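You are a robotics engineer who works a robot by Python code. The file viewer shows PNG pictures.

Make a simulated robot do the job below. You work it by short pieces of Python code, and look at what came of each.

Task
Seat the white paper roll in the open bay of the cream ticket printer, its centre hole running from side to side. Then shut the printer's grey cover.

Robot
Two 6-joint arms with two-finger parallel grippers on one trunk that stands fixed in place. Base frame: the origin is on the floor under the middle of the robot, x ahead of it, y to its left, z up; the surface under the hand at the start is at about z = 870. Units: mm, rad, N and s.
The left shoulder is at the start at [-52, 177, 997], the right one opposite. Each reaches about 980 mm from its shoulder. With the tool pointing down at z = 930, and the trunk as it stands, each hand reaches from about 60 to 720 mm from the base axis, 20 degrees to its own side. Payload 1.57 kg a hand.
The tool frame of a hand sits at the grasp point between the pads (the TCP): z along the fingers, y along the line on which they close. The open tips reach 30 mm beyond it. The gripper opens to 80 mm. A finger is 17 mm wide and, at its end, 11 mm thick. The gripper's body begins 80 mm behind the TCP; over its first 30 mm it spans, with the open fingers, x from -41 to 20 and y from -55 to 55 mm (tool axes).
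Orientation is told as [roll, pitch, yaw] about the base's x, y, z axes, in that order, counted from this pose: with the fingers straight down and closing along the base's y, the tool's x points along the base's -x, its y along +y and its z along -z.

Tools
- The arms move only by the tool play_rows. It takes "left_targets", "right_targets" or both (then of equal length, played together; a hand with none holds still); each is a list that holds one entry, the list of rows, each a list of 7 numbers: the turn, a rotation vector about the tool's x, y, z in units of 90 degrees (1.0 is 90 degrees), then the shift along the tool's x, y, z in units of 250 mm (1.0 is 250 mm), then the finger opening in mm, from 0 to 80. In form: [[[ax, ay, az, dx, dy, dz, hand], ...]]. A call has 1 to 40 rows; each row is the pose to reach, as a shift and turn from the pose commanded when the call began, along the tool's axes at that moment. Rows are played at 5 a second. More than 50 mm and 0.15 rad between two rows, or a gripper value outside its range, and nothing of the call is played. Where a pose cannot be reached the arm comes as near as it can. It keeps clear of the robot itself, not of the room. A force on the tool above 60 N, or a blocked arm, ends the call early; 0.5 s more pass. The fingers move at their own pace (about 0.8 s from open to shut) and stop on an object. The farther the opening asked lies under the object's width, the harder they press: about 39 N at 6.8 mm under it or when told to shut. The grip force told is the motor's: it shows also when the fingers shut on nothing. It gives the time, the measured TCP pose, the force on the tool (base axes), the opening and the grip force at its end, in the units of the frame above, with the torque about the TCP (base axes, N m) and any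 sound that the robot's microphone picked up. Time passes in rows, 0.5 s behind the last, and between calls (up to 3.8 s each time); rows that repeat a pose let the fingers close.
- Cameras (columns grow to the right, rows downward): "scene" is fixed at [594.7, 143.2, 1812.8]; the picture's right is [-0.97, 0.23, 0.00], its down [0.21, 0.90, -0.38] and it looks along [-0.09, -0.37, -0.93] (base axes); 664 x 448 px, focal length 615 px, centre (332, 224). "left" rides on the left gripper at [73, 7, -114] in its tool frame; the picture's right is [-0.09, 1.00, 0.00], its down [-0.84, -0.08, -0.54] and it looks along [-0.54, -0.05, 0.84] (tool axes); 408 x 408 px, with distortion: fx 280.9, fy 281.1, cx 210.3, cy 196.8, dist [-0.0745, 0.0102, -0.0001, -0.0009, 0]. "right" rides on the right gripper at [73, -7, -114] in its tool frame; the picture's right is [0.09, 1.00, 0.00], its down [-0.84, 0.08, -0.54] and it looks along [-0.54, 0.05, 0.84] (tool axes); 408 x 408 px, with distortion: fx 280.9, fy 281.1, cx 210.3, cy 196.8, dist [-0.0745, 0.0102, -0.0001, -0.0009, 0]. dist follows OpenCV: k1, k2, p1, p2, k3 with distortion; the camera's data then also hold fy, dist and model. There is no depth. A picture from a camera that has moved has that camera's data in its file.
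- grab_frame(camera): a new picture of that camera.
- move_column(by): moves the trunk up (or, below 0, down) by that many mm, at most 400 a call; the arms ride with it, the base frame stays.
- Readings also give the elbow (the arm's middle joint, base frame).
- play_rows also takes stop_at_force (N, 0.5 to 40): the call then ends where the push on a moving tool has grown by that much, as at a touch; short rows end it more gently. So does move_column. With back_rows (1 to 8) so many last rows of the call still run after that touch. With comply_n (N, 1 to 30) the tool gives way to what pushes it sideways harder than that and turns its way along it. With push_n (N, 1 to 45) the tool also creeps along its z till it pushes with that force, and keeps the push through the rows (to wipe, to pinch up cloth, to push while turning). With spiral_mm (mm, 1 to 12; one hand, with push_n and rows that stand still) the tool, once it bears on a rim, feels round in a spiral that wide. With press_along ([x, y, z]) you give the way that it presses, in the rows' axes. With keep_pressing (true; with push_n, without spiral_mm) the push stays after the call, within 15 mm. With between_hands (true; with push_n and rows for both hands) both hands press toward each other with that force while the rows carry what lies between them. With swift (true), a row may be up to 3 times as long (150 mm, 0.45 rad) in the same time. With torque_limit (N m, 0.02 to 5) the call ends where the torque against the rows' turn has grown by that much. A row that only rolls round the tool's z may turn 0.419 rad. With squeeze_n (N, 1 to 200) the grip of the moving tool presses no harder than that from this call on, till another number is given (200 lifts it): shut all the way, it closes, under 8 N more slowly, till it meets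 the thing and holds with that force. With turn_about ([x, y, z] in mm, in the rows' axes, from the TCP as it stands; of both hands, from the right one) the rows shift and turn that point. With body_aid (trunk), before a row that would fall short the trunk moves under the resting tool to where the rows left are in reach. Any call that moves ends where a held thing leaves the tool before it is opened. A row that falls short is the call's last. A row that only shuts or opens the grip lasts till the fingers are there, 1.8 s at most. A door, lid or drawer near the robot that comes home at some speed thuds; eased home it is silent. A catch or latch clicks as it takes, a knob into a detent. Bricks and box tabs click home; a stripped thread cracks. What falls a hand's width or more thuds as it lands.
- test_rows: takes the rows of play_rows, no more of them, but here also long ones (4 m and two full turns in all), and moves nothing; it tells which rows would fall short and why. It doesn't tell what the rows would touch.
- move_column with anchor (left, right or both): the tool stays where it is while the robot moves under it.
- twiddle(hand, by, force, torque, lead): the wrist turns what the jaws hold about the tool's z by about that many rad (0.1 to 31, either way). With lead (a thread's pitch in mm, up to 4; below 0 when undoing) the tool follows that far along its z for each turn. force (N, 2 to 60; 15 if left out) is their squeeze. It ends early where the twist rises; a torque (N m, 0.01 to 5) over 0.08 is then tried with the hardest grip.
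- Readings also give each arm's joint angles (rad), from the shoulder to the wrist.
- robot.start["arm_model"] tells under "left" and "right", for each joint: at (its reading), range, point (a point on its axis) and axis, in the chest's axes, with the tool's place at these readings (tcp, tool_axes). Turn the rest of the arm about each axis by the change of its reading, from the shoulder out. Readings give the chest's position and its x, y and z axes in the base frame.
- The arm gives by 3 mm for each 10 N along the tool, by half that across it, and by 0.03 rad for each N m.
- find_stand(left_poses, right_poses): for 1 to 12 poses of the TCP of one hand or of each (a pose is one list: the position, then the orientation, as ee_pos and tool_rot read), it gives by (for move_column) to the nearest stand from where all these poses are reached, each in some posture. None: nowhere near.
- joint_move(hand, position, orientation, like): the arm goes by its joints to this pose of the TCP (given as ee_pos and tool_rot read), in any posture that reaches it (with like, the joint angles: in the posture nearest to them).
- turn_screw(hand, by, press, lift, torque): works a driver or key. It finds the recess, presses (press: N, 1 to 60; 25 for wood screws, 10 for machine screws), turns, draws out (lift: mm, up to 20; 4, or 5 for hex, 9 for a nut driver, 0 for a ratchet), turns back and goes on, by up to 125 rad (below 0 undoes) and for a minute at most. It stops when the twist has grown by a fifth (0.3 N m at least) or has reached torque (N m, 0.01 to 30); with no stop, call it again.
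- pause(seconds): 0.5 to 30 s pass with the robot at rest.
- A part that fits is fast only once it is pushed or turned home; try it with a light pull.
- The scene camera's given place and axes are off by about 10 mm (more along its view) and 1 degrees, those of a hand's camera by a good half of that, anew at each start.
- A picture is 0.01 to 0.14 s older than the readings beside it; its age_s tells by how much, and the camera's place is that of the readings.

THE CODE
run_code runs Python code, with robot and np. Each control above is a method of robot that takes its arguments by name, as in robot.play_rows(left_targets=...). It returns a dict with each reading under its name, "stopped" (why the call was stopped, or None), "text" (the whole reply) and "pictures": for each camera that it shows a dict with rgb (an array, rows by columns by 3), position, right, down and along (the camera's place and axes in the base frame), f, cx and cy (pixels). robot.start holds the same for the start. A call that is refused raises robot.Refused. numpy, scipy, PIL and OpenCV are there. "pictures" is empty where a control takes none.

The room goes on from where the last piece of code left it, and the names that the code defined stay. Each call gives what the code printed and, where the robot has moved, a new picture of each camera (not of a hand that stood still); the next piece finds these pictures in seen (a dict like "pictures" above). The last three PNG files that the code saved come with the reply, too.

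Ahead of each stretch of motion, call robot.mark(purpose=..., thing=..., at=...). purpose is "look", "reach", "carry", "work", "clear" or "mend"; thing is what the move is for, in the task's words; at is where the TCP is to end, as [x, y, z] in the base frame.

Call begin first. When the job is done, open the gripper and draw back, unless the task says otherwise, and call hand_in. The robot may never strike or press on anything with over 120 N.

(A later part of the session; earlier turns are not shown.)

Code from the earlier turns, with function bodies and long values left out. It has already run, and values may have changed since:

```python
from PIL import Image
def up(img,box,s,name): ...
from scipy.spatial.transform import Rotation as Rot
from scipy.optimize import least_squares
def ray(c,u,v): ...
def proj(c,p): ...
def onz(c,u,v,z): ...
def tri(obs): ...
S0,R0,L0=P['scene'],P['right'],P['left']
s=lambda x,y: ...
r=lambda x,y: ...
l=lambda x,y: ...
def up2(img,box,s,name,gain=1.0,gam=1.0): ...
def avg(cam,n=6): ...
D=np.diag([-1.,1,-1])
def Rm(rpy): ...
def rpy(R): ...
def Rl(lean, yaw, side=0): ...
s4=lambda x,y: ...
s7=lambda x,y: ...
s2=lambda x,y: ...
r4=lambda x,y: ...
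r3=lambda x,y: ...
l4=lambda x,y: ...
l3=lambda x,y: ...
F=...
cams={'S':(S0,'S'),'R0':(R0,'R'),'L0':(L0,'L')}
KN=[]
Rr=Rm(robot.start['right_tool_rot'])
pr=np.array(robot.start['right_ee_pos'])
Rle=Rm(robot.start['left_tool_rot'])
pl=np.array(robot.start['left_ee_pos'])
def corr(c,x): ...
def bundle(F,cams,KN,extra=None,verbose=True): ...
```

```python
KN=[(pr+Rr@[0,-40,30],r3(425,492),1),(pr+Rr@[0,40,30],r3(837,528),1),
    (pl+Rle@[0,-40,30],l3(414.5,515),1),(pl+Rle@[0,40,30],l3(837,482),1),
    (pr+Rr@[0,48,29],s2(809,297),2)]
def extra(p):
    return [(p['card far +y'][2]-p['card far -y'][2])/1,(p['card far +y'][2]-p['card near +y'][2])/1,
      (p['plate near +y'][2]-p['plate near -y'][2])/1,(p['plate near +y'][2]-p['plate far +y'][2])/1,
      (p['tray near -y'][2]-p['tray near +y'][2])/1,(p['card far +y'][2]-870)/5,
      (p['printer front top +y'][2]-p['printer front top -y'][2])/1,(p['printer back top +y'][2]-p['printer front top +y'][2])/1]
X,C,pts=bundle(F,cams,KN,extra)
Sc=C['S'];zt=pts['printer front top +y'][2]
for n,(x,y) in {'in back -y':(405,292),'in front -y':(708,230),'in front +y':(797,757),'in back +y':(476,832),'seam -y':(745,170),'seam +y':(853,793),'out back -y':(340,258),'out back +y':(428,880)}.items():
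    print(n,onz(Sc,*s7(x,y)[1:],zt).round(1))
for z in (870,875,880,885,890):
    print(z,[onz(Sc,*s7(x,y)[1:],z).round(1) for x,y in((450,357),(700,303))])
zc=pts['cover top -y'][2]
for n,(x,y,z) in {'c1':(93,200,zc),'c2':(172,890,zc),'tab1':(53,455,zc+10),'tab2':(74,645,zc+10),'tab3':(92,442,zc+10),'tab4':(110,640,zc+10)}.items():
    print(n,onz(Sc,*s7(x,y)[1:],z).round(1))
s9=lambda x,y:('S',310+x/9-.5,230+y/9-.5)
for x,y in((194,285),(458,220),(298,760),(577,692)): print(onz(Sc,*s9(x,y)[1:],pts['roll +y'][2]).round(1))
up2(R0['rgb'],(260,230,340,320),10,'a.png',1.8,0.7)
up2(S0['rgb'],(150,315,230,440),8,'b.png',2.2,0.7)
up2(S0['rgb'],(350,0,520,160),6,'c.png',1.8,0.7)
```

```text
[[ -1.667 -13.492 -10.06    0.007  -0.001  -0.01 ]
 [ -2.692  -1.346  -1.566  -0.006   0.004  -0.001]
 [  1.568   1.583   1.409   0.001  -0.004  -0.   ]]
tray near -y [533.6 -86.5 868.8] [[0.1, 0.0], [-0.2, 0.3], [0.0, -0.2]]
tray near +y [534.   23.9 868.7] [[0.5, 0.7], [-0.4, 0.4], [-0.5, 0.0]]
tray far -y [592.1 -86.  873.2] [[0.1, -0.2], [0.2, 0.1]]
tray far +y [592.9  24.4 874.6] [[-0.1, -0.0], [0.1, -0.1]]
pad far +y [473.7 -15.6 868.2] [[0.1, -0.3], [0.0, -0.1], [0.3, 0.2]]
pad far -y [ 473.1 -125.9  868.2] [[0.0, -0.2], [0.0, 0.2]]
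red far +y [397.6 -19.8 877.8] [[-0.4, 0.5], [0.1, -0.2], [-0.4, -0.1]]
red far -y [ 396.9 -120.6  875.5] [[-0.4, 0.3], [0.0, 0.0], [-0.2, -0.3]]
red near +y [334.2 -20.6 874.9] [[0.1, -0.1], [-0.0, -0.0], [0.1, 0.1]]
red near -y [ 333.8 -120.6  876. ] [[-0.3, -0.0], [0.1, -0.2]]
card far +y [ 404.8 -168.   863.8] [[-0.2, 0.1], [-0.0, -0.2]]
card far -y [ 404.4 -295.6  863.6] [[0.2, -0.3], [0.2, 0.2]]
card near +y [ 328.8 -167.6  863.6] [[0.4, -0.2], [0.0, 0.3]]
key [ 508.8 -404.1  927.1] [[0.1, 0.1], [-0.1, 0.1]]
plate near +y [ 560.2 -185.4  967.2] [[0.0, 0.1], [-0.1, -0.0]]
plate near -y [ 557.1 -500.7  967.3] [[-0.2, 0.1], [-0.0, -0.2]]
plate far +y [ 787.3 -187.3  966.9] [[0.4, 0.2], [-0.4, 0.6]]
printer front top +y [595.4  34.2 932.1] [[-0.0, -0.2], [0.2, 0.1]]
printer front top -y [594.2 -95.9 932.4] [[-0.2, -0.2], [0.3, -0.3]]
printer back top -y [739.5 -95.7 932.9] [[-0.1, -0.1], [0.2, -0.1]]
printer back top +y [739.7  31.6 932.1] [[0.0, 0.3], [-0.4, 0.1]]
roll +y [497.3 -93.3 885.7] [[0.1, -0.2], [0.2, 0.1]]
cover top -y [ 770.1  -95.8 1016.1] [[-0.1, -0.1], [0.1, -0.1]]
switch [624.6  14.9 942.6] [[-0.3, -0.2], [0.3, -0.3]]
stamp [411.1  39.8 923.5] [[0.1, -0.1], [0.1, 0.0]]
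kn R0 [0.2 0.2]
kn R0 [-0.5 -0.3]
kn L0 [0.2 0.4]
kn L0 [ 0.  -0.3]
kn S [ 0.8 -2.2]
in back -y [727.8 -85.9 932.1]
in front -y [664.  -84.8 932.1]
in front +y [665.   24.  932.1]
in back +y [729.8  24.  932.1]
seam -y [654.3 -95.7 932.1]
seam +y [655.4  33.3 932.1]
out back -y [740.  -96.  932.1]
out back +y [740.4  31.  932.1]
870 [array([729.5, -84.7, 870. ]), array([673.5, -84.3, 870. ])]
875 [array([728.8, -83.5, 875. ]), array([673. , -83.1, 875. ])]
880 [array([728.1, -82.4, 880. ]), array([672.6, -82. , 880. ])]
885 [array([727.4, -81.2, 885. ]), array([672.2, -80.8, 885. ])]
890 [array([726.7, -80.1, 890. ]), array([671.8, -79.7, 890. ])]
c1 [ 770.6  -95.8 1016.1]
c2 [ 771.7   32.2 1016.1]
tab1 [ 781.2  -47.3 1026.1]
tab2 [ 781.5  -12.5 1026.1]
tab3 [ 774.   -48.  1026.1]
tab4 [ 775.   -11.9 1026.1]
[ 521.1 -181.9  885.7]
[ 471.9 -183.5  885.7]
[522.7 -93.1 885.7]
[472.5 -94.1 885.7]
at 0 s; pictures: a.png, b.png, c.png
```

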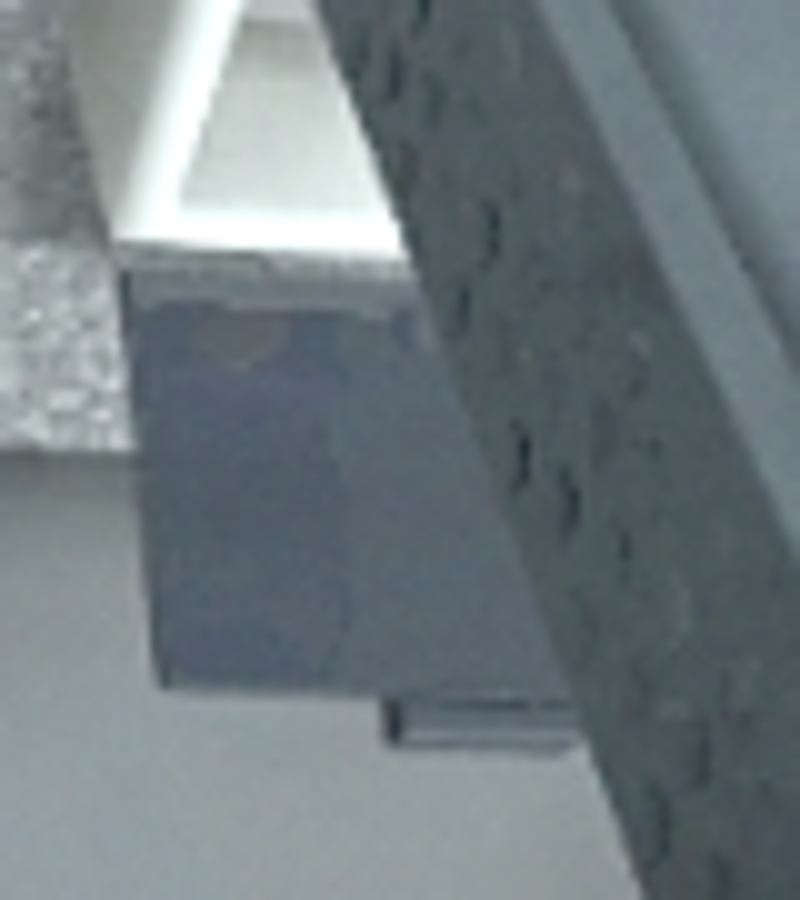

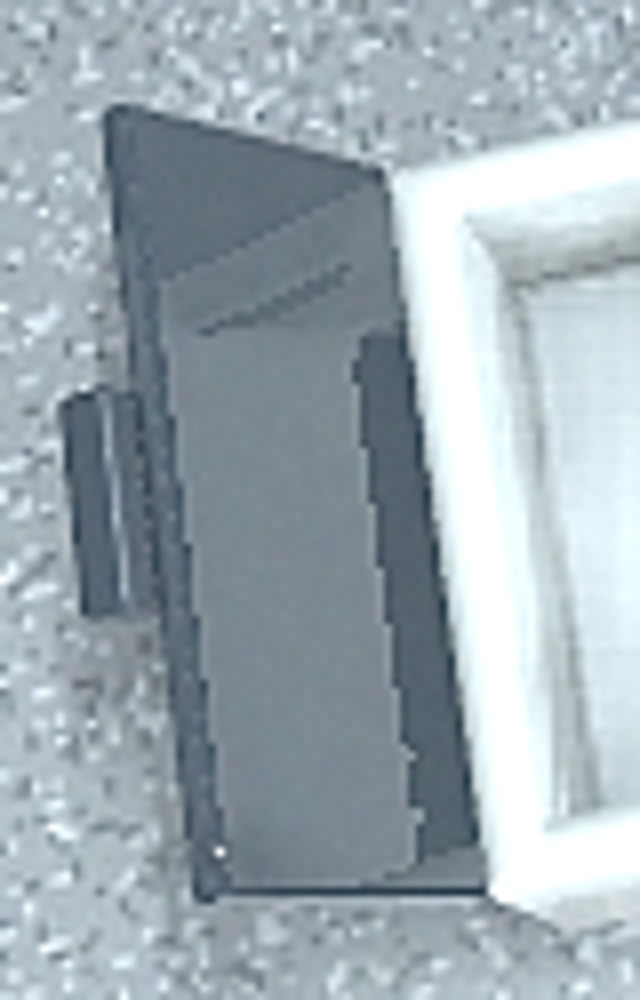

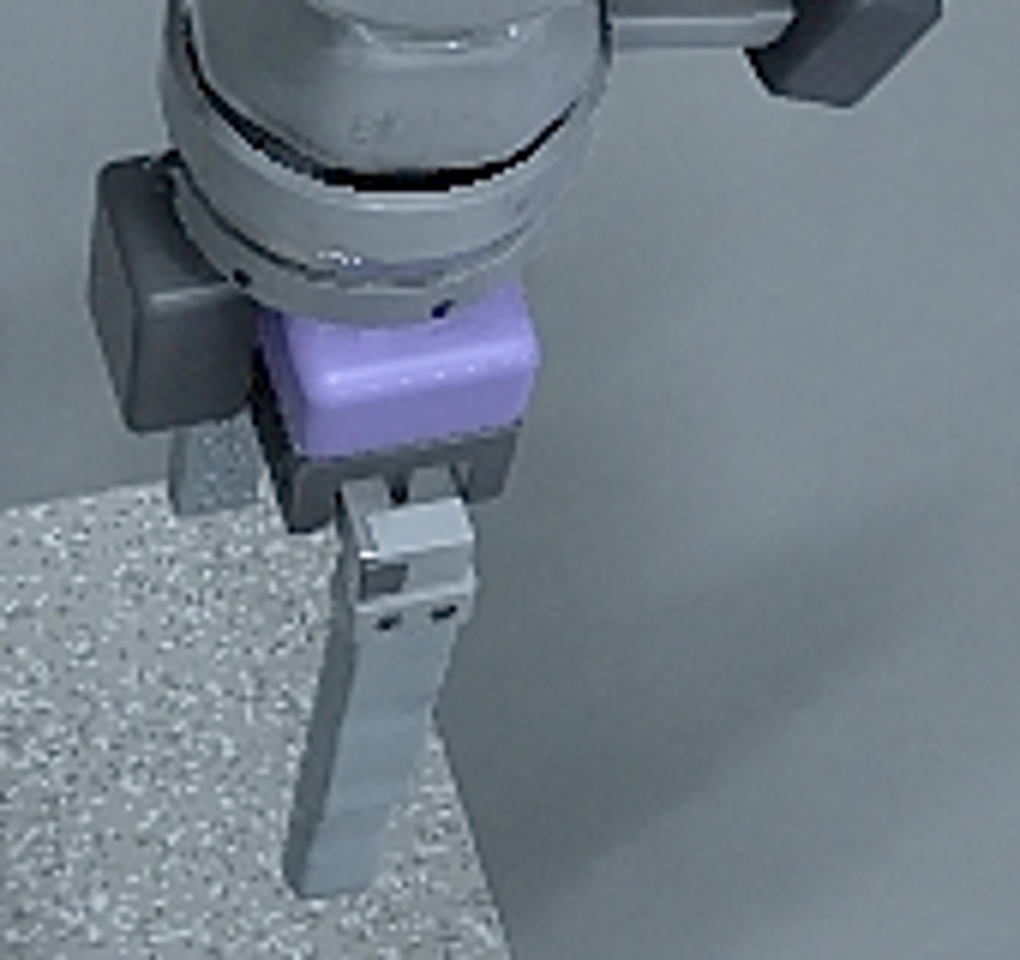

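```python
from scipy.interpolate import PchipInterpolator, CubicSpline
from scipy.spatial.transform import Slerp
cmd={'p':pr.copy(),'R':Rr.copy(),'g':80.}
def rows_of(poses):
    out=[]
    for p,R,g in poses:
        rv=Rot.from_matrix(cmd['R'].T@R).as_rotvec()/(np.pi/2)
        out.append([*map(float,rv),*map(float,cmd['R'].T@(np.array(p)-cmd['p'])/250),float(g)])
    return [out]
def path(wps,v=30,w=0.12,nmin=3):
    W=[(cmd['p'],cmd['R'],cmd['g'])]+[(np.array(p,float),R,g) for p,R,g in wps]
    t=[0]
    for a,b in zip(W,W[1:]):
        t.append(t[-1]+max(np.linalg.norm(b[0]-a[0])/v,Rot.from_matrix(a[1].T@b[1]).magnitude()/w,0.3))
    t=np.array(t);fp=PchipInterpolator(t,np.array([x[0] for x in W]));fr=Slerp(t,Rot.from_matrix([x[1] for x in W]))
    n=max(nmin,int(np.ceil(t[-1]))+2)
    sp=np.minimum(1,np.minimum(np.arange(1,n+1),np.arange(n,0,-1))/3);ss=np.minimum(np.cumsum(sp)/sp.sum()*t[-1],t[-1])
    return [(fp(x),fr(x).as_matrix(),np.interp(x,t,[q[2] for q in W])) for x in ss]
def show(o):
    print({k:o[k] for k in o if k.startswith('right') or k in('t','stopped','chest position')})
    for ln in o['text'].splitlines():
        if not ln.startswith(('left','right','chest','t:','trunk')): print('  >',ln)
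def test(poses): print(robot.test_rows(right_targets=rows_of(poses))['text'])
def play(poses,**kw):
    global last
    o=robot.play_rows(right_targets=rows_of(poses),**kw);last=o;show(o)
    if o['stopped']:
        cmd['p']=np.array(o['right_ee_pos']);cmd['R']=Rm(o['right_tool_rot']);cmd['g']=poses[-1][2]
    else: cmd['p'],cmd['R'],cmd['g']=np.array(poses[-1][0],float),poses[-1][1],poses[-1][2]
    return o
print(onz(C['R0'],*r4(106,180)[1:],887))
test([([497,-138,985],Rl(0,90),72),([497,-138,911],Rl(0,90),72),([520,-125,1010],Rl(5,90),40),([680,-30,1005],Rl(22,90),40),([690,-30,962],Rl(20,90),40),([660,-30,1040],Rl(30,60),50),([740,-30,1060],Rl(50,0),50),([765,-30,1040],Rl(50,0),50)])
ps=path([([497,-138,985],Rl(0,90),72)])
test(ps)
```

```text
[ 498.37232464 -181.37841709  887.        ]
every row is in reach
every row is in reach
at 0 s; pictures: scene
```

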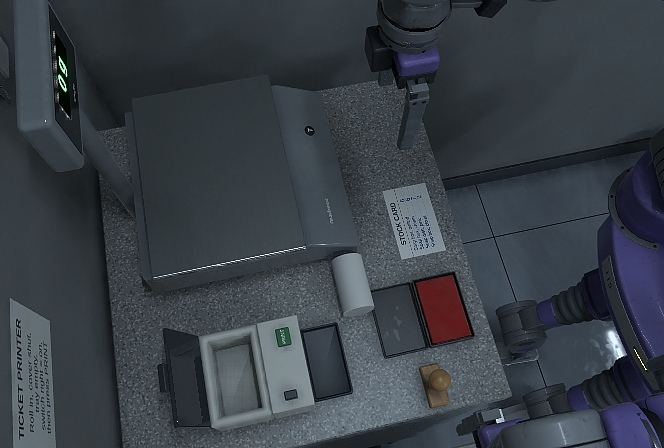

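```python
robot.mark(purpose='reach',thing='white paper roll',at=[497,-137,911])
ps=path([([497,-137,985],Rl(0,90),72)])
o=play(ps)
R1=robot.grab_frame(camera='right')['pictures']['right']
up2(R1['rgb'],(0,0,408,408),3,'a.png',1.3,0.8)
```

```text
{'stopped': None, 't': 3.9, 'right_ee_pos': [496.5, -135.5, 985.0], 'right_tool_rot': [0.004, 0.002, 1.576], 'right_contact_force': [0.0, -0.7, -0.7], 'right_wrist_torque': [0.0, 0.02, -0.01], 'right_gripper_width': 71.1, 'right_finger_force': 0.1, 'right_joint angles': [-0.079, 0.305, 0.0, 1.716, -0.012, 1.435, -1.496], 'right_elbow': [94.3, -167.8, 1306.9], "right joints allow a turn about the tool's z of": [4.363, -1.396], 'chest position': [-81.3, -0.1, 1001.5]}
at 4 s; pictures: scene, right, a.png
```

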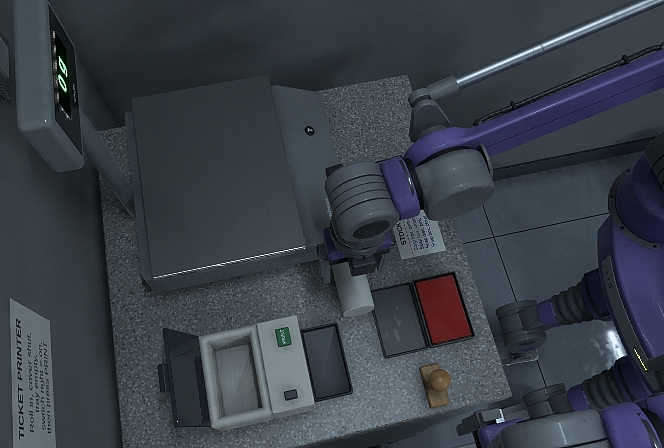

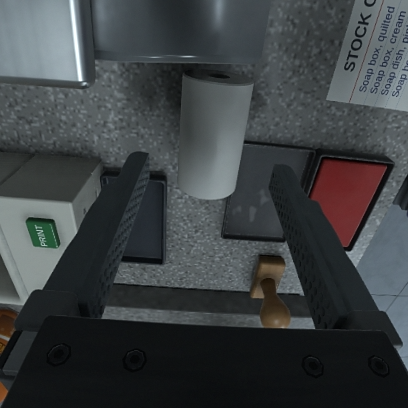

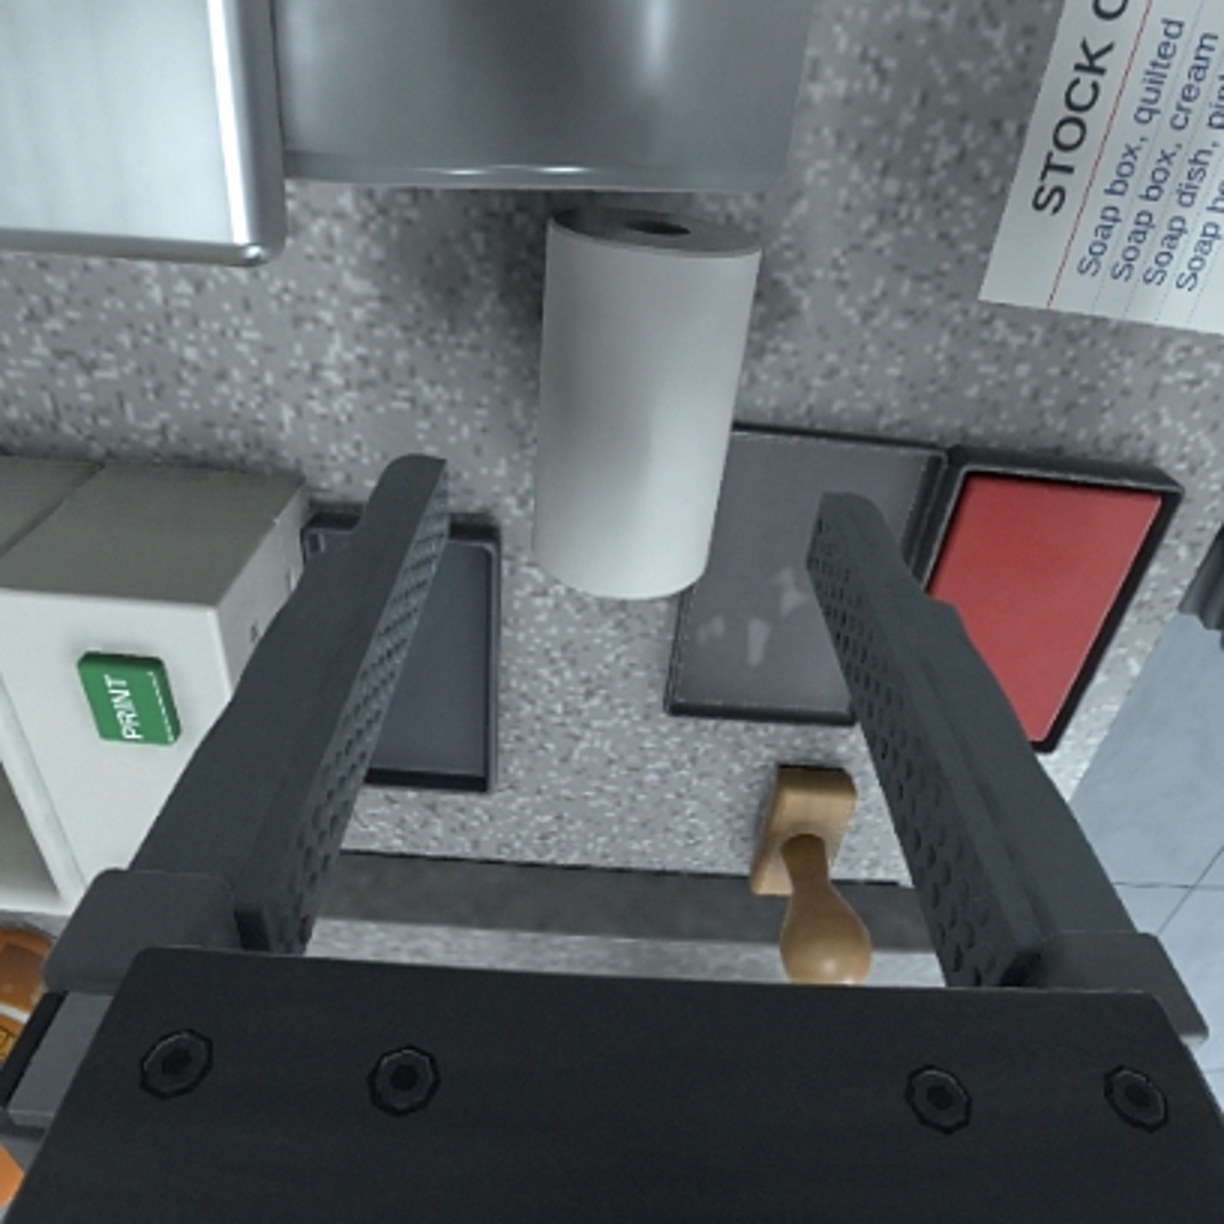

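```python
q3=lambda x,y:('R1',x/3-.5,y/3-.5)
cams['R1']=(R1,'R')
F['tray near -y'].append(q3(501,527));F['tray near +y'].append(q3(494,792));F['pad far +y'].append(q3(666,714))
F['red near -y'].append(q3(1162,494));F['red far -y'].append(q3(968,475));F['card far +y'].append(q3(979,299))
F['printer front top -y'].append(q3(217,607));F['stamp'].append(q3(826,953))
F['roll -y']=[r4(106,180),q3(660,229),s9(326,252)]
F['print btn']=[s4(574,427),q3(129,700)]
X,C,pts=bundle(F,cams,KN,extra)
zc=pts['roll -y'][2]
for x,y in ((550,222),(762,249),(535,550),(706,568)): print(onz(C['R1'],*q3(x,y)[1:],zc).round(1))
print(onz(C['R1'],*q3(303,474)[1:],pts['card far +y'][2]))
```

```text
[[ -1.807 -14.614  -4.94    0.004   0.002  -0.013]
 [ -4.826  -1.531  -1.027  -0.006   0.017   0.002]
 [  1.802   1.79    0.483   0.002  -0.006   0.   ]]
tray near -y [530.8 -84.  875.2] [[0.1, -0.4], [-0.3, 0.4], [-0.3, -0.1], [-0.0, 0.6]]
tray near +y [531.   26.5 876.3] [[0.8, 1.1], [-0.1, 0.7], [-0.1, 0.2], [0.2, -1.2]]
tray far -y [588.7 -83.  879.1] [[0.1, -0.3], [0.3, 0.1]]
tray far +y [589.4  26.5 881.6] [[0.0, 0.0], [-0.0, 0.0]]
pad far +y [471.5 -13.5 873.9] [[0.2, -0.3], [-0.2, -0.2], [0.2, -0.0], [-0.2, 0.2]]
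pad far -y [ 471.2 -122.9  873.7] [[0.0, -0.2], [0.0, 0.2]]
red far +y [396.3 -17.7 883.5] [[-0.4, 0.6], [0.0, 0.0], [-0.4, -0.3]]
red far -y [ 395.8 -117.8  880.3] [[-0.6, 0.3], [0.1, 0.2], [-0.1, -0.4], [0.1, -0.0]]
red near +y [333.5 -18.6 880.3] [[0.1, 0.0], [-0.1, 0.4], [-0.0, -0.3]]
red near -y [ 332.9 -117.9  879.8] [[-0.4, 0.0], [0.0, -0.3], [0.0, 0.1]]
card far +y [ 403.4 -164.8  868.2] [[-0.2, 0.0], [0.0, -0.4], [-0.1, -0.0]]
card far -y [ 403.5 -291.   868.1] [[-0.0, -0.4], [0.3, 0.0]]
card near +y [ 328.2 -164.6  868.1] [[0.2, -0.2], [0.1, 0.2]]
key [ 506.9 -398.   930.9] [[0.1, 0.1], [-0.1, 0.1]]
plate near +y [ 557.8 -182.3  970.3] [[-0.1, -0.0], [0.1, -0.2]]
plate near -y [ 554.7 -493.   970.4] [[-0.0, 0.2], [-0.2, -0.0]]
plate far +y [ 782.3 -183.3  970.2] [[0.3, 0.2], [-0.3, 0.4]]
printer front top +y [592.1  35.9 937.8] [[0.1, -0.0], [0.0, 0.1]]
printer front top -y [590.4 -92.5 938.1] [[0.3, -0.1], [0.3, -0.2], [-0.2, -0.1]]
printer back top -y [734.7 -92.4 937.9] [[-0.2, -0.1], [0.2, -0.2]]
printer back top +y [734.5  33.2 937.5] [[0.1, 0.2], [-0.3, 0.3]]
roll +y [495.1 -90.3 891.3] [[0.1, -0.2], [0.2, 0.1]]
cover top -y [ 765.3  -93.1 1019.8] [[-0.2, -0.2], [0.2, -0.2]]
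switch [621.   16.8 948.4] [[-0.3, -0.1], [0.3, -0.3]]
stamp [410.4  41.6 929.6] [[-0.2, 0.3], [0.1, 0.5], [0.7, -0.1]]
roll -y [ 494.7 -177.4  895.9] [[0.8, -0.1], [-0.1, -0.2], [0.1, -0.2]]
print btn [615.3 -64.9 942.1] [[0.0, 0.0], [-0.0, -0.0]]
kn R0 [-0.3  0.5]
kn R0 [-0.6 -0.2]
kn L0 [0.6 0.4]
kn L0 [-0.4 -0.4]
kn S [-0.4 -3.4]
[ 519.6 -176.3  895.9]
[ 470.5 -175.4  895.9]
[519.1 -89.7 895.9]
[470.5 -88.4 895.9]
[591.58493945 -93.42880788 868.21015246]
at 4 s; pictures: none, as the robot has not moved
```

```python
robot.mark(purpose='reach',thing='white paper roll',at=[495,-134,917])
ps=path([([495,-134,917],Rl(0,90),66)],v=20)
ps+=[(ps[-1][0],ps[-1][1],0)]
o=play(ps,squeeze_n=22)
R2=robot.grab_frame(camera='right')['pictures']['right']
up2(R2['rgb'],(0,0,408,408),3,'a.png',1.3,0.8)
```

```text
{'stopped': None, 't': 6.5, 'right_ee_pos': [494.9, -133.7, 917.0], 'right_tool_rot': [0.004, 0.002, 1.575], 'right_contact_force': [-0.1, -0.2, 1.5], 'right_wrist_torque': [0.02, -0.01, 0.04], 'right_gripper_width': 49.1, 'right_finger_force': 23.0, 'right_joint angles': [-0.082, 0.375, 0.0, 1.909, -0.012, 1.435, -1.492], 'right_elbow': [114.8, -165.9, 1296.5], "right joints allow a turn about the tool's z of": [4.363, -1.396], 'chest position': [-81.2, -0.1, 1001.5]}
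at 7 s; pictures: scene, right, a.png
```

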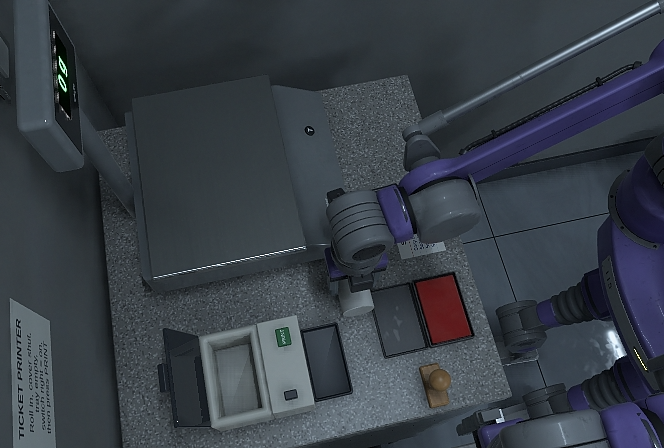

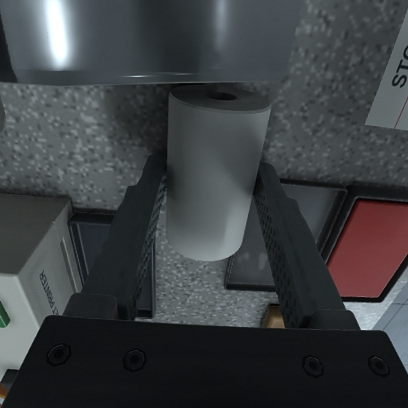

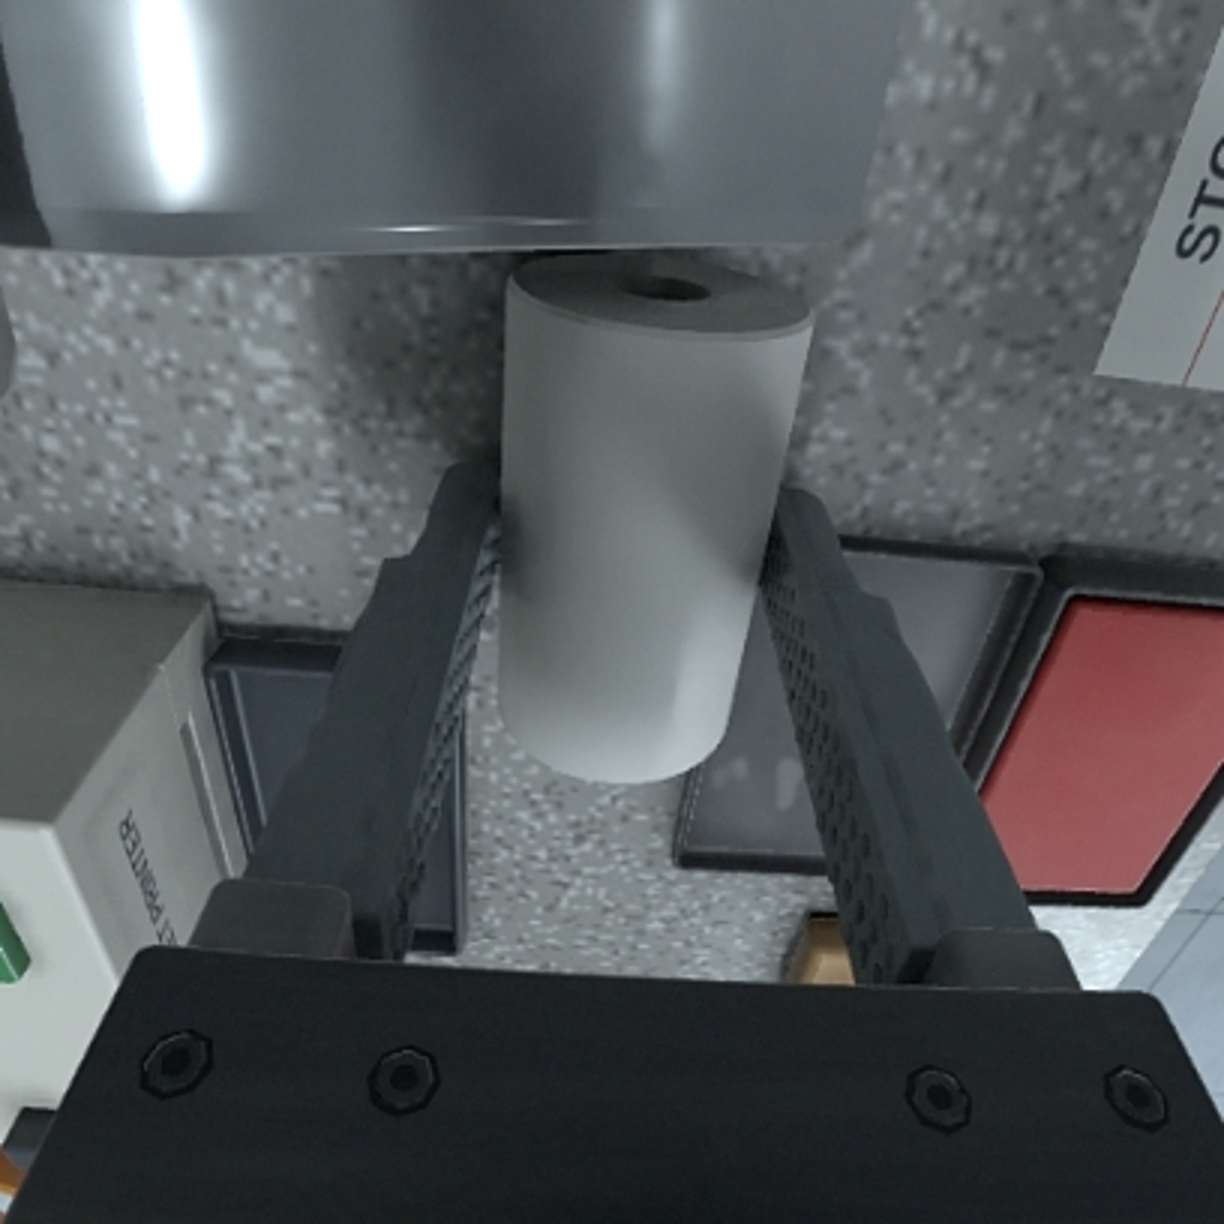

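```python
w3=lambda x,y:('R2',x/3-.5,y/3-.5)
cams['R2']=(R2,'R')
F['tray near +y'].append(w3(462,954));F['pad far +y'].append(w3(674,866));F['red far -y'].append(w3(1070,598));F['card far +y'].append(w3(1095,374))
F['printer front top -y'].append(w3(53,824));F['red near +y'].append(w3(1136,892))
F['printer front bot -y']=[q3(303,474),w3(211,592)]
F['roll -y'].append(w3(666,290))
ex2=lambda p:extra(p)+[(p['printer front bot -y'][2]-p['card far +y'][2])/1.5]
X,C,pts=bundle(F,cams,KN,ex2)
pm=np.array(o['right_ee_pos']);Rmm=Rm(o['right_tool_rot'])
print('roll ends in tool',Rmm.T@(pts['roll -y']-pm),Rmm.T@(pts['roll +y']-pm))
print('top +y edge',onz(C['R2'],*w3(615,783)[1:],pts['roll -y'][2]+24.7))
CT={k:Rmm.T@C['R2'][k] for k in('right','down','along')};CT['position']=Rmm.T@(C['R2']['position']-pm)
def camat(p,R):
    d=dict(R2);d.update({k:R@CT[k] for k in('right','down','along')});d['position']=np.array(p)+R@CT['position'];return d
Sc=C['S'];zt=pts['printer front top +y'][2]
for n,(x,y) in {'in back -y':(405,292),'in front -y':(708,230),'in front +y':(797,757),'in back +y':(476,832),'seam -y':(745,170),'seam +y':(853,793),'out back -y':(340,258),'out back +y':(428,880)}.items():
    print(n,onz(Sc,*s7(x,y)[1:],zt).round(1))
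for c,ln in (([692,-28,985],22),([680,-28,990],25),([675,-28,990],28)):
    R=Rl(ln,90);p=np.array(c)-23*R[:,2]
    print(p,[proj(camat(p,R),q).round() for q in([777,-46,1025],[777,-10,1025],[765,33,1020],[735,33,938],[724,-82,938])])
for ln in (14,16,18,20,22):
    R=Rl(ln,90);print(ln,end=' ');test([(np.array([695,-28,940])-23*R[:,2],R,0)])
```

```text
[[  1.073 -15.432  -5.553   0.004  -0.001  -0.012]
 [ -3.63   -2.628  -3.178  -0.012   0.014  -0.   ]
 [  2.456   1.226   0.308  -0.002  -0.01   -0.003]]
tray near -y [530.8 -84.9 878.6] [[0.4, -0.7], [-0.2, 0.3], [-0.7, -0.2], [-0.5, 0.9]]
tray near +y [531.5  25.8 880.7] [[0.8, 1.0], [0.6, 1.1], [-0.3, 0.9], [-0.7, -0.2], [1.3, -1.6]]
tray far -y [589.  -83.6 882.1] [[0.1, -0.3], [0.3, 0.1]]
tray far +y [589.7  25.6 884.3] [[-0.0, -0.0], [0.0, -0.0]]
pad far +y [472.  -14.4 876.5] [[0.2, -0.3], [-0.0, -0.1], [0.2, 0.0], [-0.9, 0.1], [0.5, -0.0]]
pad far -y [ 471.8 -123.7  876.4] [[0.0, -0.2], [0.0, 0.2]]
red far +y [397.  -18.7 885.4] [[-0.5, 0.6], [0.0, 0.0], [-0.4, -0.3]]
red far -y [ 396.8 -118.4  882.2] [[-0.7, 0.4], [0.1, 0.3], [0.3, -0.3], [-1.1, 0.1], [1.5, -0.2]]
red near +y [334.6 -19.4 882.9] [[0.1, 0.1], [0.4, 0.6], [-0.2, -0.2], [0.1, -0.3]]
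red near -y [ 333.7 -119.1  882.3] [[-0.4, -0.2], [0.0, -0.4], [-0.2, 0.2]]
card far +y [ 404.5 -164.9  870. ] [[-0.3, 0.5], [0.2, -0.3], [-1.6, 0.5], [1.1, -0.5]]
card far -y [ 404.4 -291.6  869.9] [[-0.1, -0.3], [0.2, -0.0]]
card near +y [ 329.2 -165.3  869.9] [[0.2, -0.2], [0.1, 0.2]]
key [ 507.6 -398.3  933.4] [[0.1, 0.1], [-0.1, 0.0]]
plate near +y [ 557.8 -182.5  973.6] [[-0.0, -0.1], [0.1, 0.0]]
plate near -y [ 555.1 -493.   973.6] [[-0.0, 0.0], [-0.0, -0.0]]
plate far +y [ 782.3 -183.4  973.6] [[0.2, 0.2], [-0.4, 0.2]]
printer front top +y [592.1  35.2 940.1] [[0.0, 0.0], [-0.0, 0.0]]
printer front top -y [590.4 -93.3 940.3] [[0.4, -0.3], [0.2, -0.5], [-0.8, 0.1], [0.3, -0.0]]
printer back top -y [734.5 -92.7 941.7] [[-0.2, -0.2], [0.3, -0.2]]
printer back top +y [734.4  32.5 939.9] [[0.1, 0.1], [-0.2, 0.2]]
roll +y [495.5 -91.  894. ] [[0.2, -0.2], [0.2, 0.1]]
cover top -y [ 764.7  -93.1 1023.6] [[-0.2, -0.2], [0.3, -0.2]]
switch [621.   16.1 951.2] [[-0.3, -0.1], [0.3, -0.3]]
stamp [410.4  40.8 932.1] [[0.2, 0.3], [-0.2, 0.2], [0.1, -0.1]]
roll -y [ 495.9 -177.8  898. ] [[0.8, 0.2], [-2.5, 0.3], [-0.3, 0.1], [1.3, -0.4]]
print btn [615.2 -65.5 944.1] [[0.2, 0.1], [-0.1, -0.0]]
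printer front bot -y [591.4 -93.5 870.4] [[-0.0, 0.4], [0.0, -0.3]]
kn R0 [-0.6  0.9]
kn R0 [-2.5  0.2]
kn L0 [0.9 0.2]
kn L0 [-0.2 -0.3]
kn S [-0.7 -2.4]
roll ends in tool [44.10126604 -0.92364299 19.04400627] [-42.72353789  -0.90621243  22.91170039]
top +y edge [496.68931595 -94.66873996 922.74069209]
in back -y [723.1 -83.2 940.1]
in front -y [660.1 -82.3 940.1]
in front +y [660.9  25.1 940.1]
in back +y [724.8  25.2 940.1]
seam -y [650.5 -93.  940.1]
seam +y [651.4  34.2 940.1]
out back -y [735.1 -93.1 940.1]
out back +y [735.3  32.1 940.1]
[ 683.38404835  -28.         1006.32522866] [array([ 34., 133.]), array([ 49., 193.]), array([ 83., 249.]), array([179., 200.]), array([203.,  55.])]
[ 670.27977998  -28.         1010.8450791 ] [array([ 32., 122.]), array([ 45., 179.]), array([ 77., 234.]), array([174., 193.]), array([194.,  52.])]
[ 664.20215406  -28.         1010.30779464] [array([ 32., 117.]), array([ 45., 172.]), array([ 76., 227.]), array([174., 191.]), array([193.,  52.])]
14 every row is in reach
16 every row is in reach
18 every row is in reach
20 every row is in reach
22 every row is in reach
at 7 s; pictures: scene
```

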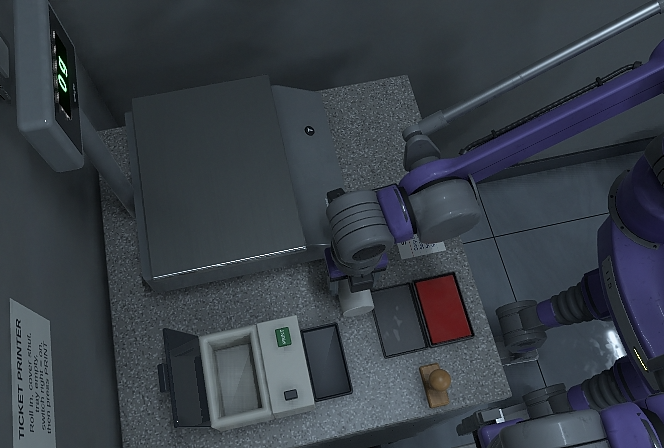

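```python
R=Rl(20,90);ph=np.array([692,-29,985])-22*R[:,2]
robot.mark(purpose='carry',thing='white paper roll',at=[688,-29,963])
ps=path([([499,-127,965],Rl(1,90),0),([560,-85,1018],Rl(9,90),0),([645,-36,1018],Rl(18,90),0),(ph,R,0)],v=28)
test(ps)
o=play(ps)
R3=robot.grab_frame(camera='right')['pictures']['right']
up2(R3['rgb'],(0,0,408,408),3,'a.png',1.3,0.7)
```

```text
every row is in reach
{'stopped': None, 't': 9.4, 'right_ee_pos': [682.9, -27.3, 1005.8], 'right_tool_rot': [-0.349, 0.004, 1.573], 'right_contact_force': [0.4, 0.5, -1.2], 'right_wrist_torque': [0.02, 0.01, -0.05], 'right_gripper_width': 49.1, 'right_finger_force': 22.3, 'right_joint angles': [-0.234, 0.733, 0.0, 1.415, -0.126, 1.098, -1.307], 'right_elbow': [205.1, -126.6, 1216.7], "right joints allow a turn about the tool's z of": [4.189, -1.571], 'chest position': [-81.4, -0.1, 1001.5]}
at 9 s; pictures: scene, right, a.png
```

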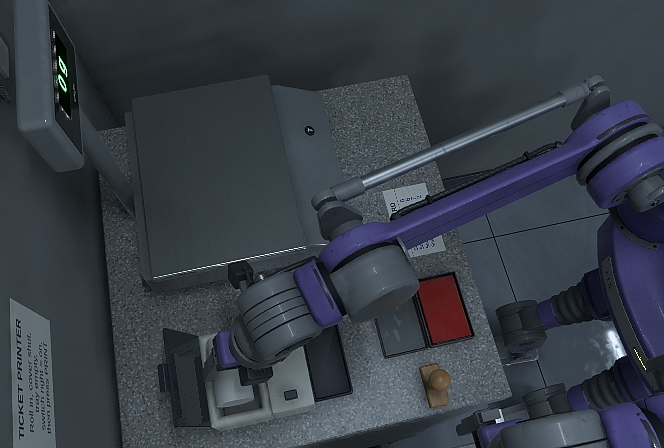

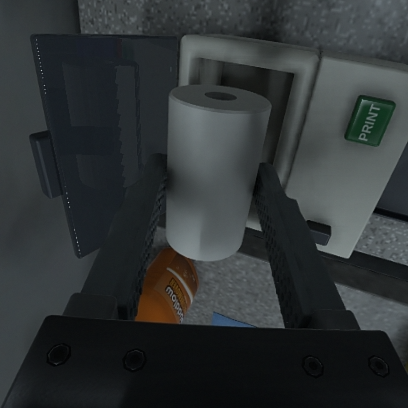

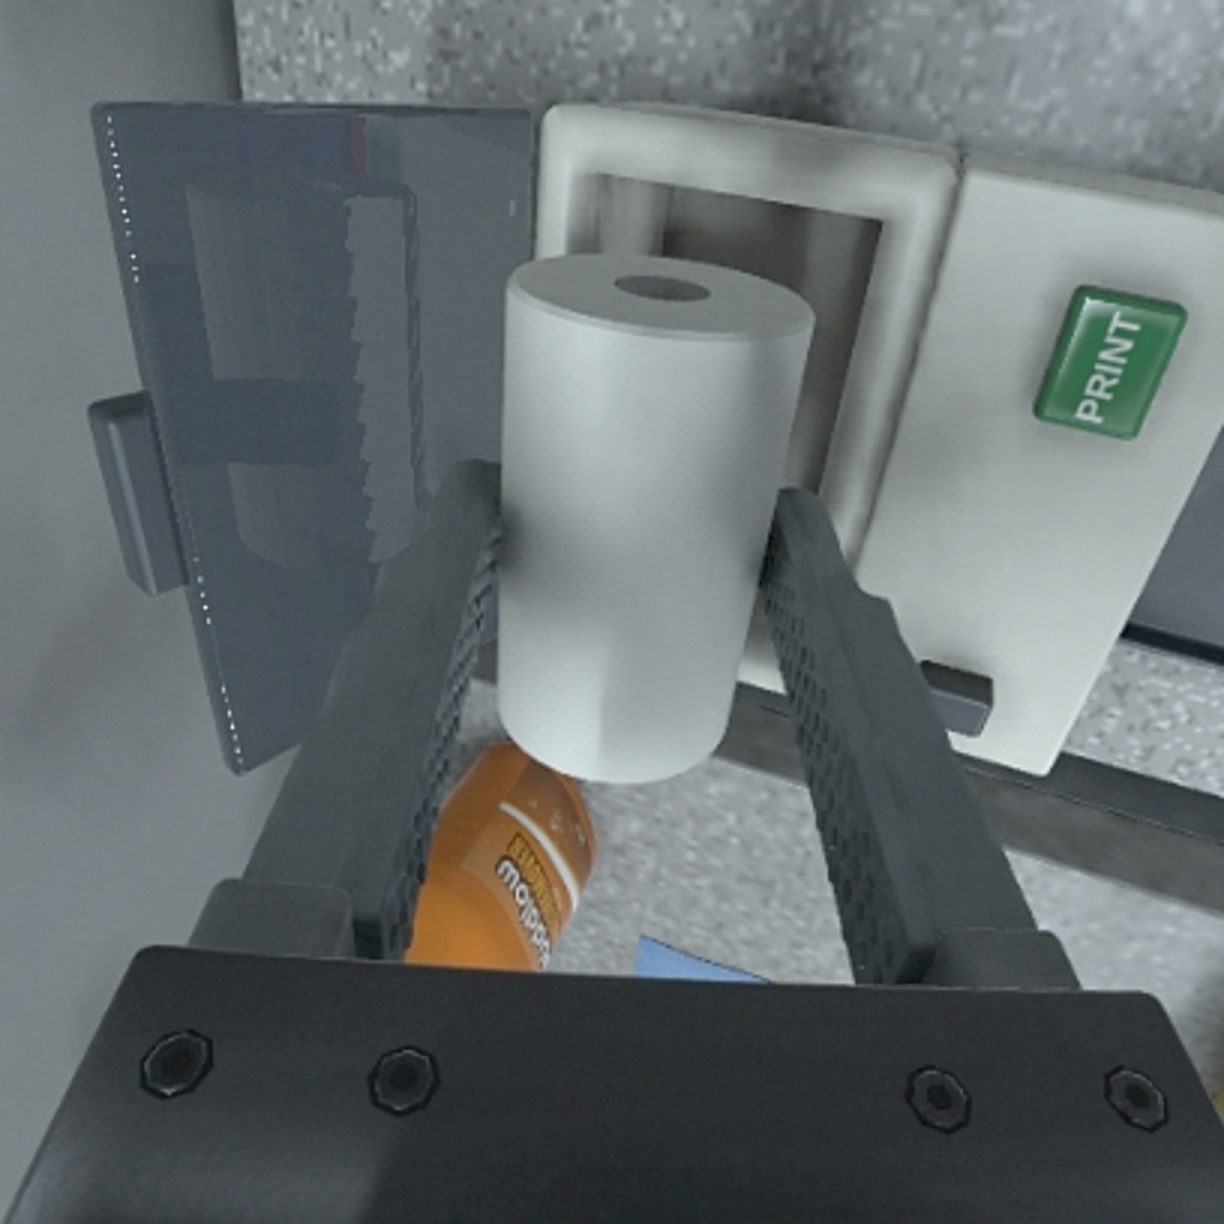

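```python
e3=lambda x,y:('R3',x/3-.5,y/3-.5)
cams['R3']=(R3,'R')
F['printer front top +y'].append(e3(1047,776));F['print btn'].append(e3(1111,364));F['printer back top -y'].append(e3(543,103))
F['cover top -y'].append(e3(92,103));F['switch'].append(e3(955,712))
F['cover top +y']=[s7(172,892),e3(237,776)]
F['seam -y']=[s7(746,171),e3(963,166)]
F['in front -y']=[s7(708,230),e3(884,219)]
F['in back -y']=[s7(405,292),e3(579,170)]
X,C,pts=bundle(F,cams,KN,ex2)
pm=np.array(o['right_ee_pos']);Rmm=Rm(o['right_tool_rot'])
CT={k:Rmm.T@C['R3'][k] for k in('right','down','along')};CT['position']=Rmm.T@(C['R3']['position']-pm)
for n,ob in {'tab outer -y':[s7(53,455),e3(88,408)],'tab outer +y':[s7(74,645),e3(130,578)],'tab inner -y':[s7(90,443),e3(105,411)],'tab inner +y':[s7(110,643),e3(152,595)]}.items():
    print(n,tri([(C[c],u,v) for c,u,v in ob]))
print(tri([(C['R0'],260+38.8-.5,230+74.6-.5),(C['R3'],*e3(88,408)[1:])]))
up2(R3['rgb'],(15,115,85,215),10,'a.png',2.5,0.8)
up2(R3['rgb'],(20,20,220,70),6,'b.png',2.5,0.8)
```

```text
[[  4.591 -13.849  -8.058   0.006  -0.005  -0.016]
 [ -3.43   -2.859  -4.064  -0.014   0.014  -0.004]
 [  2.299   1.551  -0.666  -0.     -0.009  -0.005]]
tray near -y [530.7 -84.8 879.1] [[0.5, -0.8], [-0.2, 0.3], [-0.6, -0.1], [-0.5, 0.9]]
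tray near +y [531.   26.1 881.5] [[0.8, 0.9], [0.7, 1.2], [-0.2, 0.9], [-0.7, -0.3], [1.3, -1.6]]
tray far -y [589.1 -83.4 882.4] [[0.2, -0.4], [0.4, 0.2]]
tray far +y [589.3  26.2 884.4] [[-0.1, -0.0], [0.1, -0.1]]
pad far +y [471.6 -14.4 877.2] [[0.2, -0.4], [0.1, -0.1], [0.2, -0.0], [-0.9, 0.1], [0.4, -0.1]]
pad far -y [ 471.7 -123.8  877. ] [[0.0, -0.2], [0.0, 0.2]]
red far +y [396.6 -19.  885.8] [[-0.5, 0.5], [0.0, 0.0], [-0.4, -0.4]]
red far -y [ 396.6 -119.   882.8] [[-0.6, 0.4], [0.0, 0.2], [0.2, -0.3], [-1.1, 0.1], [1.3, -0.1]]
red near +y [334.1 -20.  883.5] [[0.1, 0.0], [0.5, 0.5], [-0.3, -0.2], [-0.1, -0.3]]
red near -y [ 333.7 -119.8  882.9] [[-0.3, -0.2], [-0.1, -0.4], [-0.2, 0.2]]
card far +y [ 404.6 -165.5  870.7] [[-0.2, 0.4], [0.1, -0.2], [-1.6, 0.4], [1.0, -0.4]]
card far -y [ 405.  -292.2  870.6] [[0.1, -0.1], [0.1, 0.1]]
card near +y [ 329.3 -166.1  870.6] [[0.3, -0.1], [-0.0, 0.2]]
key [ 508.8 -399.   933.4] [[0.2, 0.3], [-0.3, 0.2]]
plate near +y [ 558.1 -182.3  973.8] [[0.0, -0.0], [0.0, 0.0]]
plate near -y [ 556.8 -493.9  973.8] [[0.1, 0.2], [-0.2, 0.2]]
plate far +y [ 783.4 -182.4  973.9] [[0.1, 0.3], [-0.4, 0.1]]
printer front top +y [591.   36.4 941.4] [[0.5, 0.1], [0.7, 0.1], [-0.1, -0.6]]
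printer front top -y [590.4 -93.1 941. ] [[0.4, -0.6], [0.2, -0.5], [-0.8, 0.1], [0.3, 0.1]]
printer back top -y [735.4 -92.5 941.6] [[-0.5, -0.7], [-0.2, -0.3], [0.1, 0.3]]
printer back top +y [733.9  33.8 941.1] [[0.2, -0.1], [0.1, 0.5]]
roll +y [495.5 -91.1 894.5] [[0.2, -0.3], [0.3, 0.1]]
cover top -y [ 765.1  -91.7 1024. ] [[-0.2, -0.1], [0.4, -0.3], [-0.0, -0.0]]
switch [620.   17.1 953.1] [[0.0, -0.3], [1.0, -0.0], [-0.1, -0.2]]
stamp [409.8  40.7 932.9] [[0.1, 0.2], [-0.2, 0.0], [-0.0, -0.0]]
roll -y [ 496.  -178.1  898.4] [[0.6, 0.1], [-2.5, 0.2], [-0.1, 0.0], [1.1, -0.3]]
print btn [615.5 -64.4 944.3] [[0.0, 0.4], [0.0, 0.2], [0.0, -0.3]]
printer front bot -y [591.4 -93.3 871. ] [[-0.0, 0.4], [0.0, -0.3]]
cover top +y [ 764.3   36.2 1023.4] [[1.4, 0.4], [-0.5, -0.3]]
seam -y [651.5 -92.6 937.6] [[-0.5, 0.2], [0.2, 0.0]]
in front -y [663.1 -81.4 941.3] [[-2.0, 0.3], [0.5, 0.1]]
in back -y [724.1 -81.6 946.9] [[-1.3, -0.5], [0.4, 0.2]]
kn R0 [-0.5  0.6]
kn R0 [-3.2  0.4]
kn L0 [1.3 0. ]
kn L0 [-0.6 -0. ]
kn S [-1.  -2.1]
tab outer -y (array([ 777.67546726,  -45.32559443, 1025.40849417]), [[0.0, 0.0], [-0.1, -0.1]])
tab outer +y (array([ 778.06615626,  -10.95388675, 1024.91485017]), [[-0.2, -0.1], [0.5, 0.4]])
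tab inner -y (array([ 770.90494362,  -46.261715  , 1027.11796371]), [[-0.4, -0.4], [1.2, 1.0]])
tab inner +y (array([ 771.54274222,   -9.80538255, 1026.15398194]), [[-0.4, -0.2], [0.8, 0.5]])
(array([ 787.84009986,  -40.80634886, 1017.89155051]), [[0.1, -0.1], [-0.6, -0.4]])
at 9 s; pictures: a.png, b.png
```

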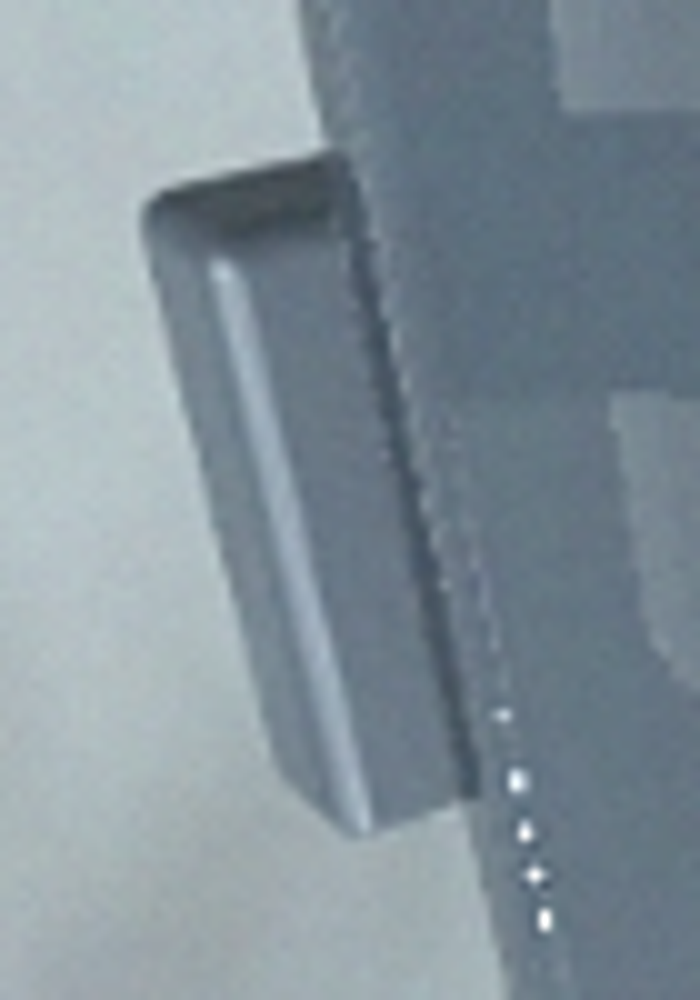

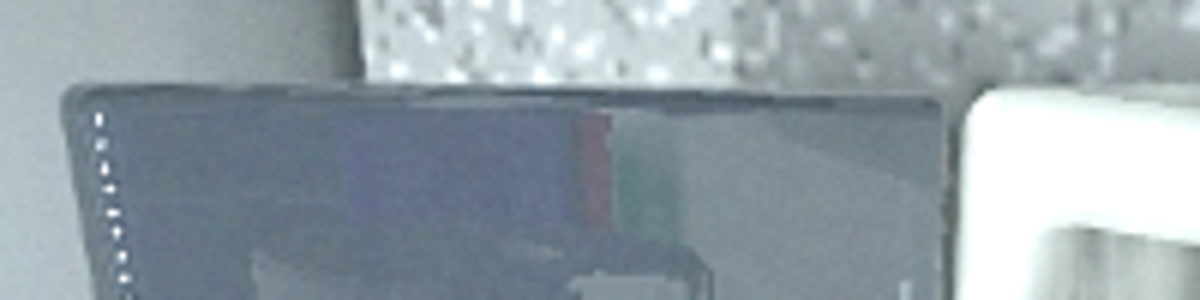

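```python
c3=C['R3']
def ontool(c,u,v,ax,val):
    o_,d=ray(c,u,v);o_=Rmm.T@(o_-pm);d=Rmm.T@d;return (o_+d*(val-o_[ax])/d[ax]).round(1)
for x,y in((663,288),(506,282),(814,317),(499,715),(730,728)): print(ontool(c3,*e3(x,y)[1:],2,21))
print('finger outline')
for x,y in((800,488),(818,497),(830,520),(848,570),(860,592),(888,600),(905,640),(935,700),(965,780)): print(ontool(c3,*e3(x,y)[1:],0,7.5))
for z in(938,941):
  for x,y in((884,219),(822,490),(579,170),(565,252),(543,120),(535,255),(963,166),(862,580),(530,112),(531,255)): print(z,onz(c3,*e3(x,y)[1:],z).round(1))
print(cmd['p'],pm)
```

```text
[44.1 -2.3 21. ]
[ 42.6 -27.3  21. ]
[42.1 22.7 21. ]
[-49.  -26.9  21. ]
[-48.1  23.8  21. ]
finger outline
[ 7.5 29.  29. ]
[ 7.5 32.  25.8]
[ 7.5 32.4 16.8]
[ 7.5 31.9 -0.3]
[ 7.5 32.4 -6.7]
[ 7.5 36.5 -8.4]
[  7.5  36.3 -18.9]
[  7.5  36.7 -32.2]
[  7.5  35.9 -46.8]
938 [663.6 -81.  938. ]
938 [662.8 -21.9 938. ]
938 [728.  -80.6 938. ]
938 [730.  -63.3 938. ]
938 [736.9 -89.2 938. ]
938 [737.2 -61.5 938. ]
938 [651.6 -92.6 938. ]
938 [648.4  -1.7 938. ]
938 [739.9 -90.4 938. ]
938 [738.2 -61.3 938. ]
941 [663.4 -81.4 941. ]
941 [662.6 -23.2 941. ]
941 [726.8 -80.9 941. ]
941 [728.7 -63.9 941. ]
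941 [735.5 -89.5 941. ]
941 [735.9 -62.1 941. ]
941 [651.7 -92.8 941. ]
941 [648.5  -3.3 941. ]
941 [738.5 -90.6 941. ]
941 [736.8 -62.  941. ]
[ 684.47555685  -29.         1005.67323766] [ 682.9  -27.3 1005.8]
at 9 s; pictures: none, as the robot has not moved
```

```python
R=Rl(20,90);pd=np.array([699,-30,946])-21.5*R[:,2]
robot.mark(purpose='carry',thing='white paper roll',at=pd.round().tolist())
ps=path([(pd+[-1.5,0,20],R,0),(pd,R,0)],v=6)
o=play(ps,stop_at_force=4)
print(pd)
R4=robot.grab_frame(camera='right')['pictures']['right']
up2(R4['rgb'],(0,0,408,408),3,'a.png',1.3,0.7)
```

```text
{'stopped': "stopped in row 9 (right hand): the force on the tool changed by as much as was asked; the commanded pose now lies on the row's line, as far along as the tool got", 't': 12.0, 'right_ee_pos': [692.2, -29.4, 968.7], 'right_tool_rot': [-0.349, 0.004, 1.573], 'right_contact_force': [-0.1, 0.6, -1.0], 'right_wrist_torque': [-0.02, 0.04, -0.04], 'right_gripper_width': 49.1, 'right_finger_force': 22.7, 'right_joint angles': [-0.229, 0.766, 0.0, 1.501, -0.122, 1.098, -1.316], 'right_elbow': [211.6, -122.3, 1211.1], "right joints allow a turn about the tool's z of": [4.189, -1.571], 'chest position': [-81.3, -0.1, 1001.5]}
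  > stopped in row 9 (right hand): the force on the tool changed by as much as was asked; the commanded pose now lies on the row's line, as far along as the tool got
[691.64656692 -30.         966.20339135]
at 12 s; pictures: scene, right, a.png
```

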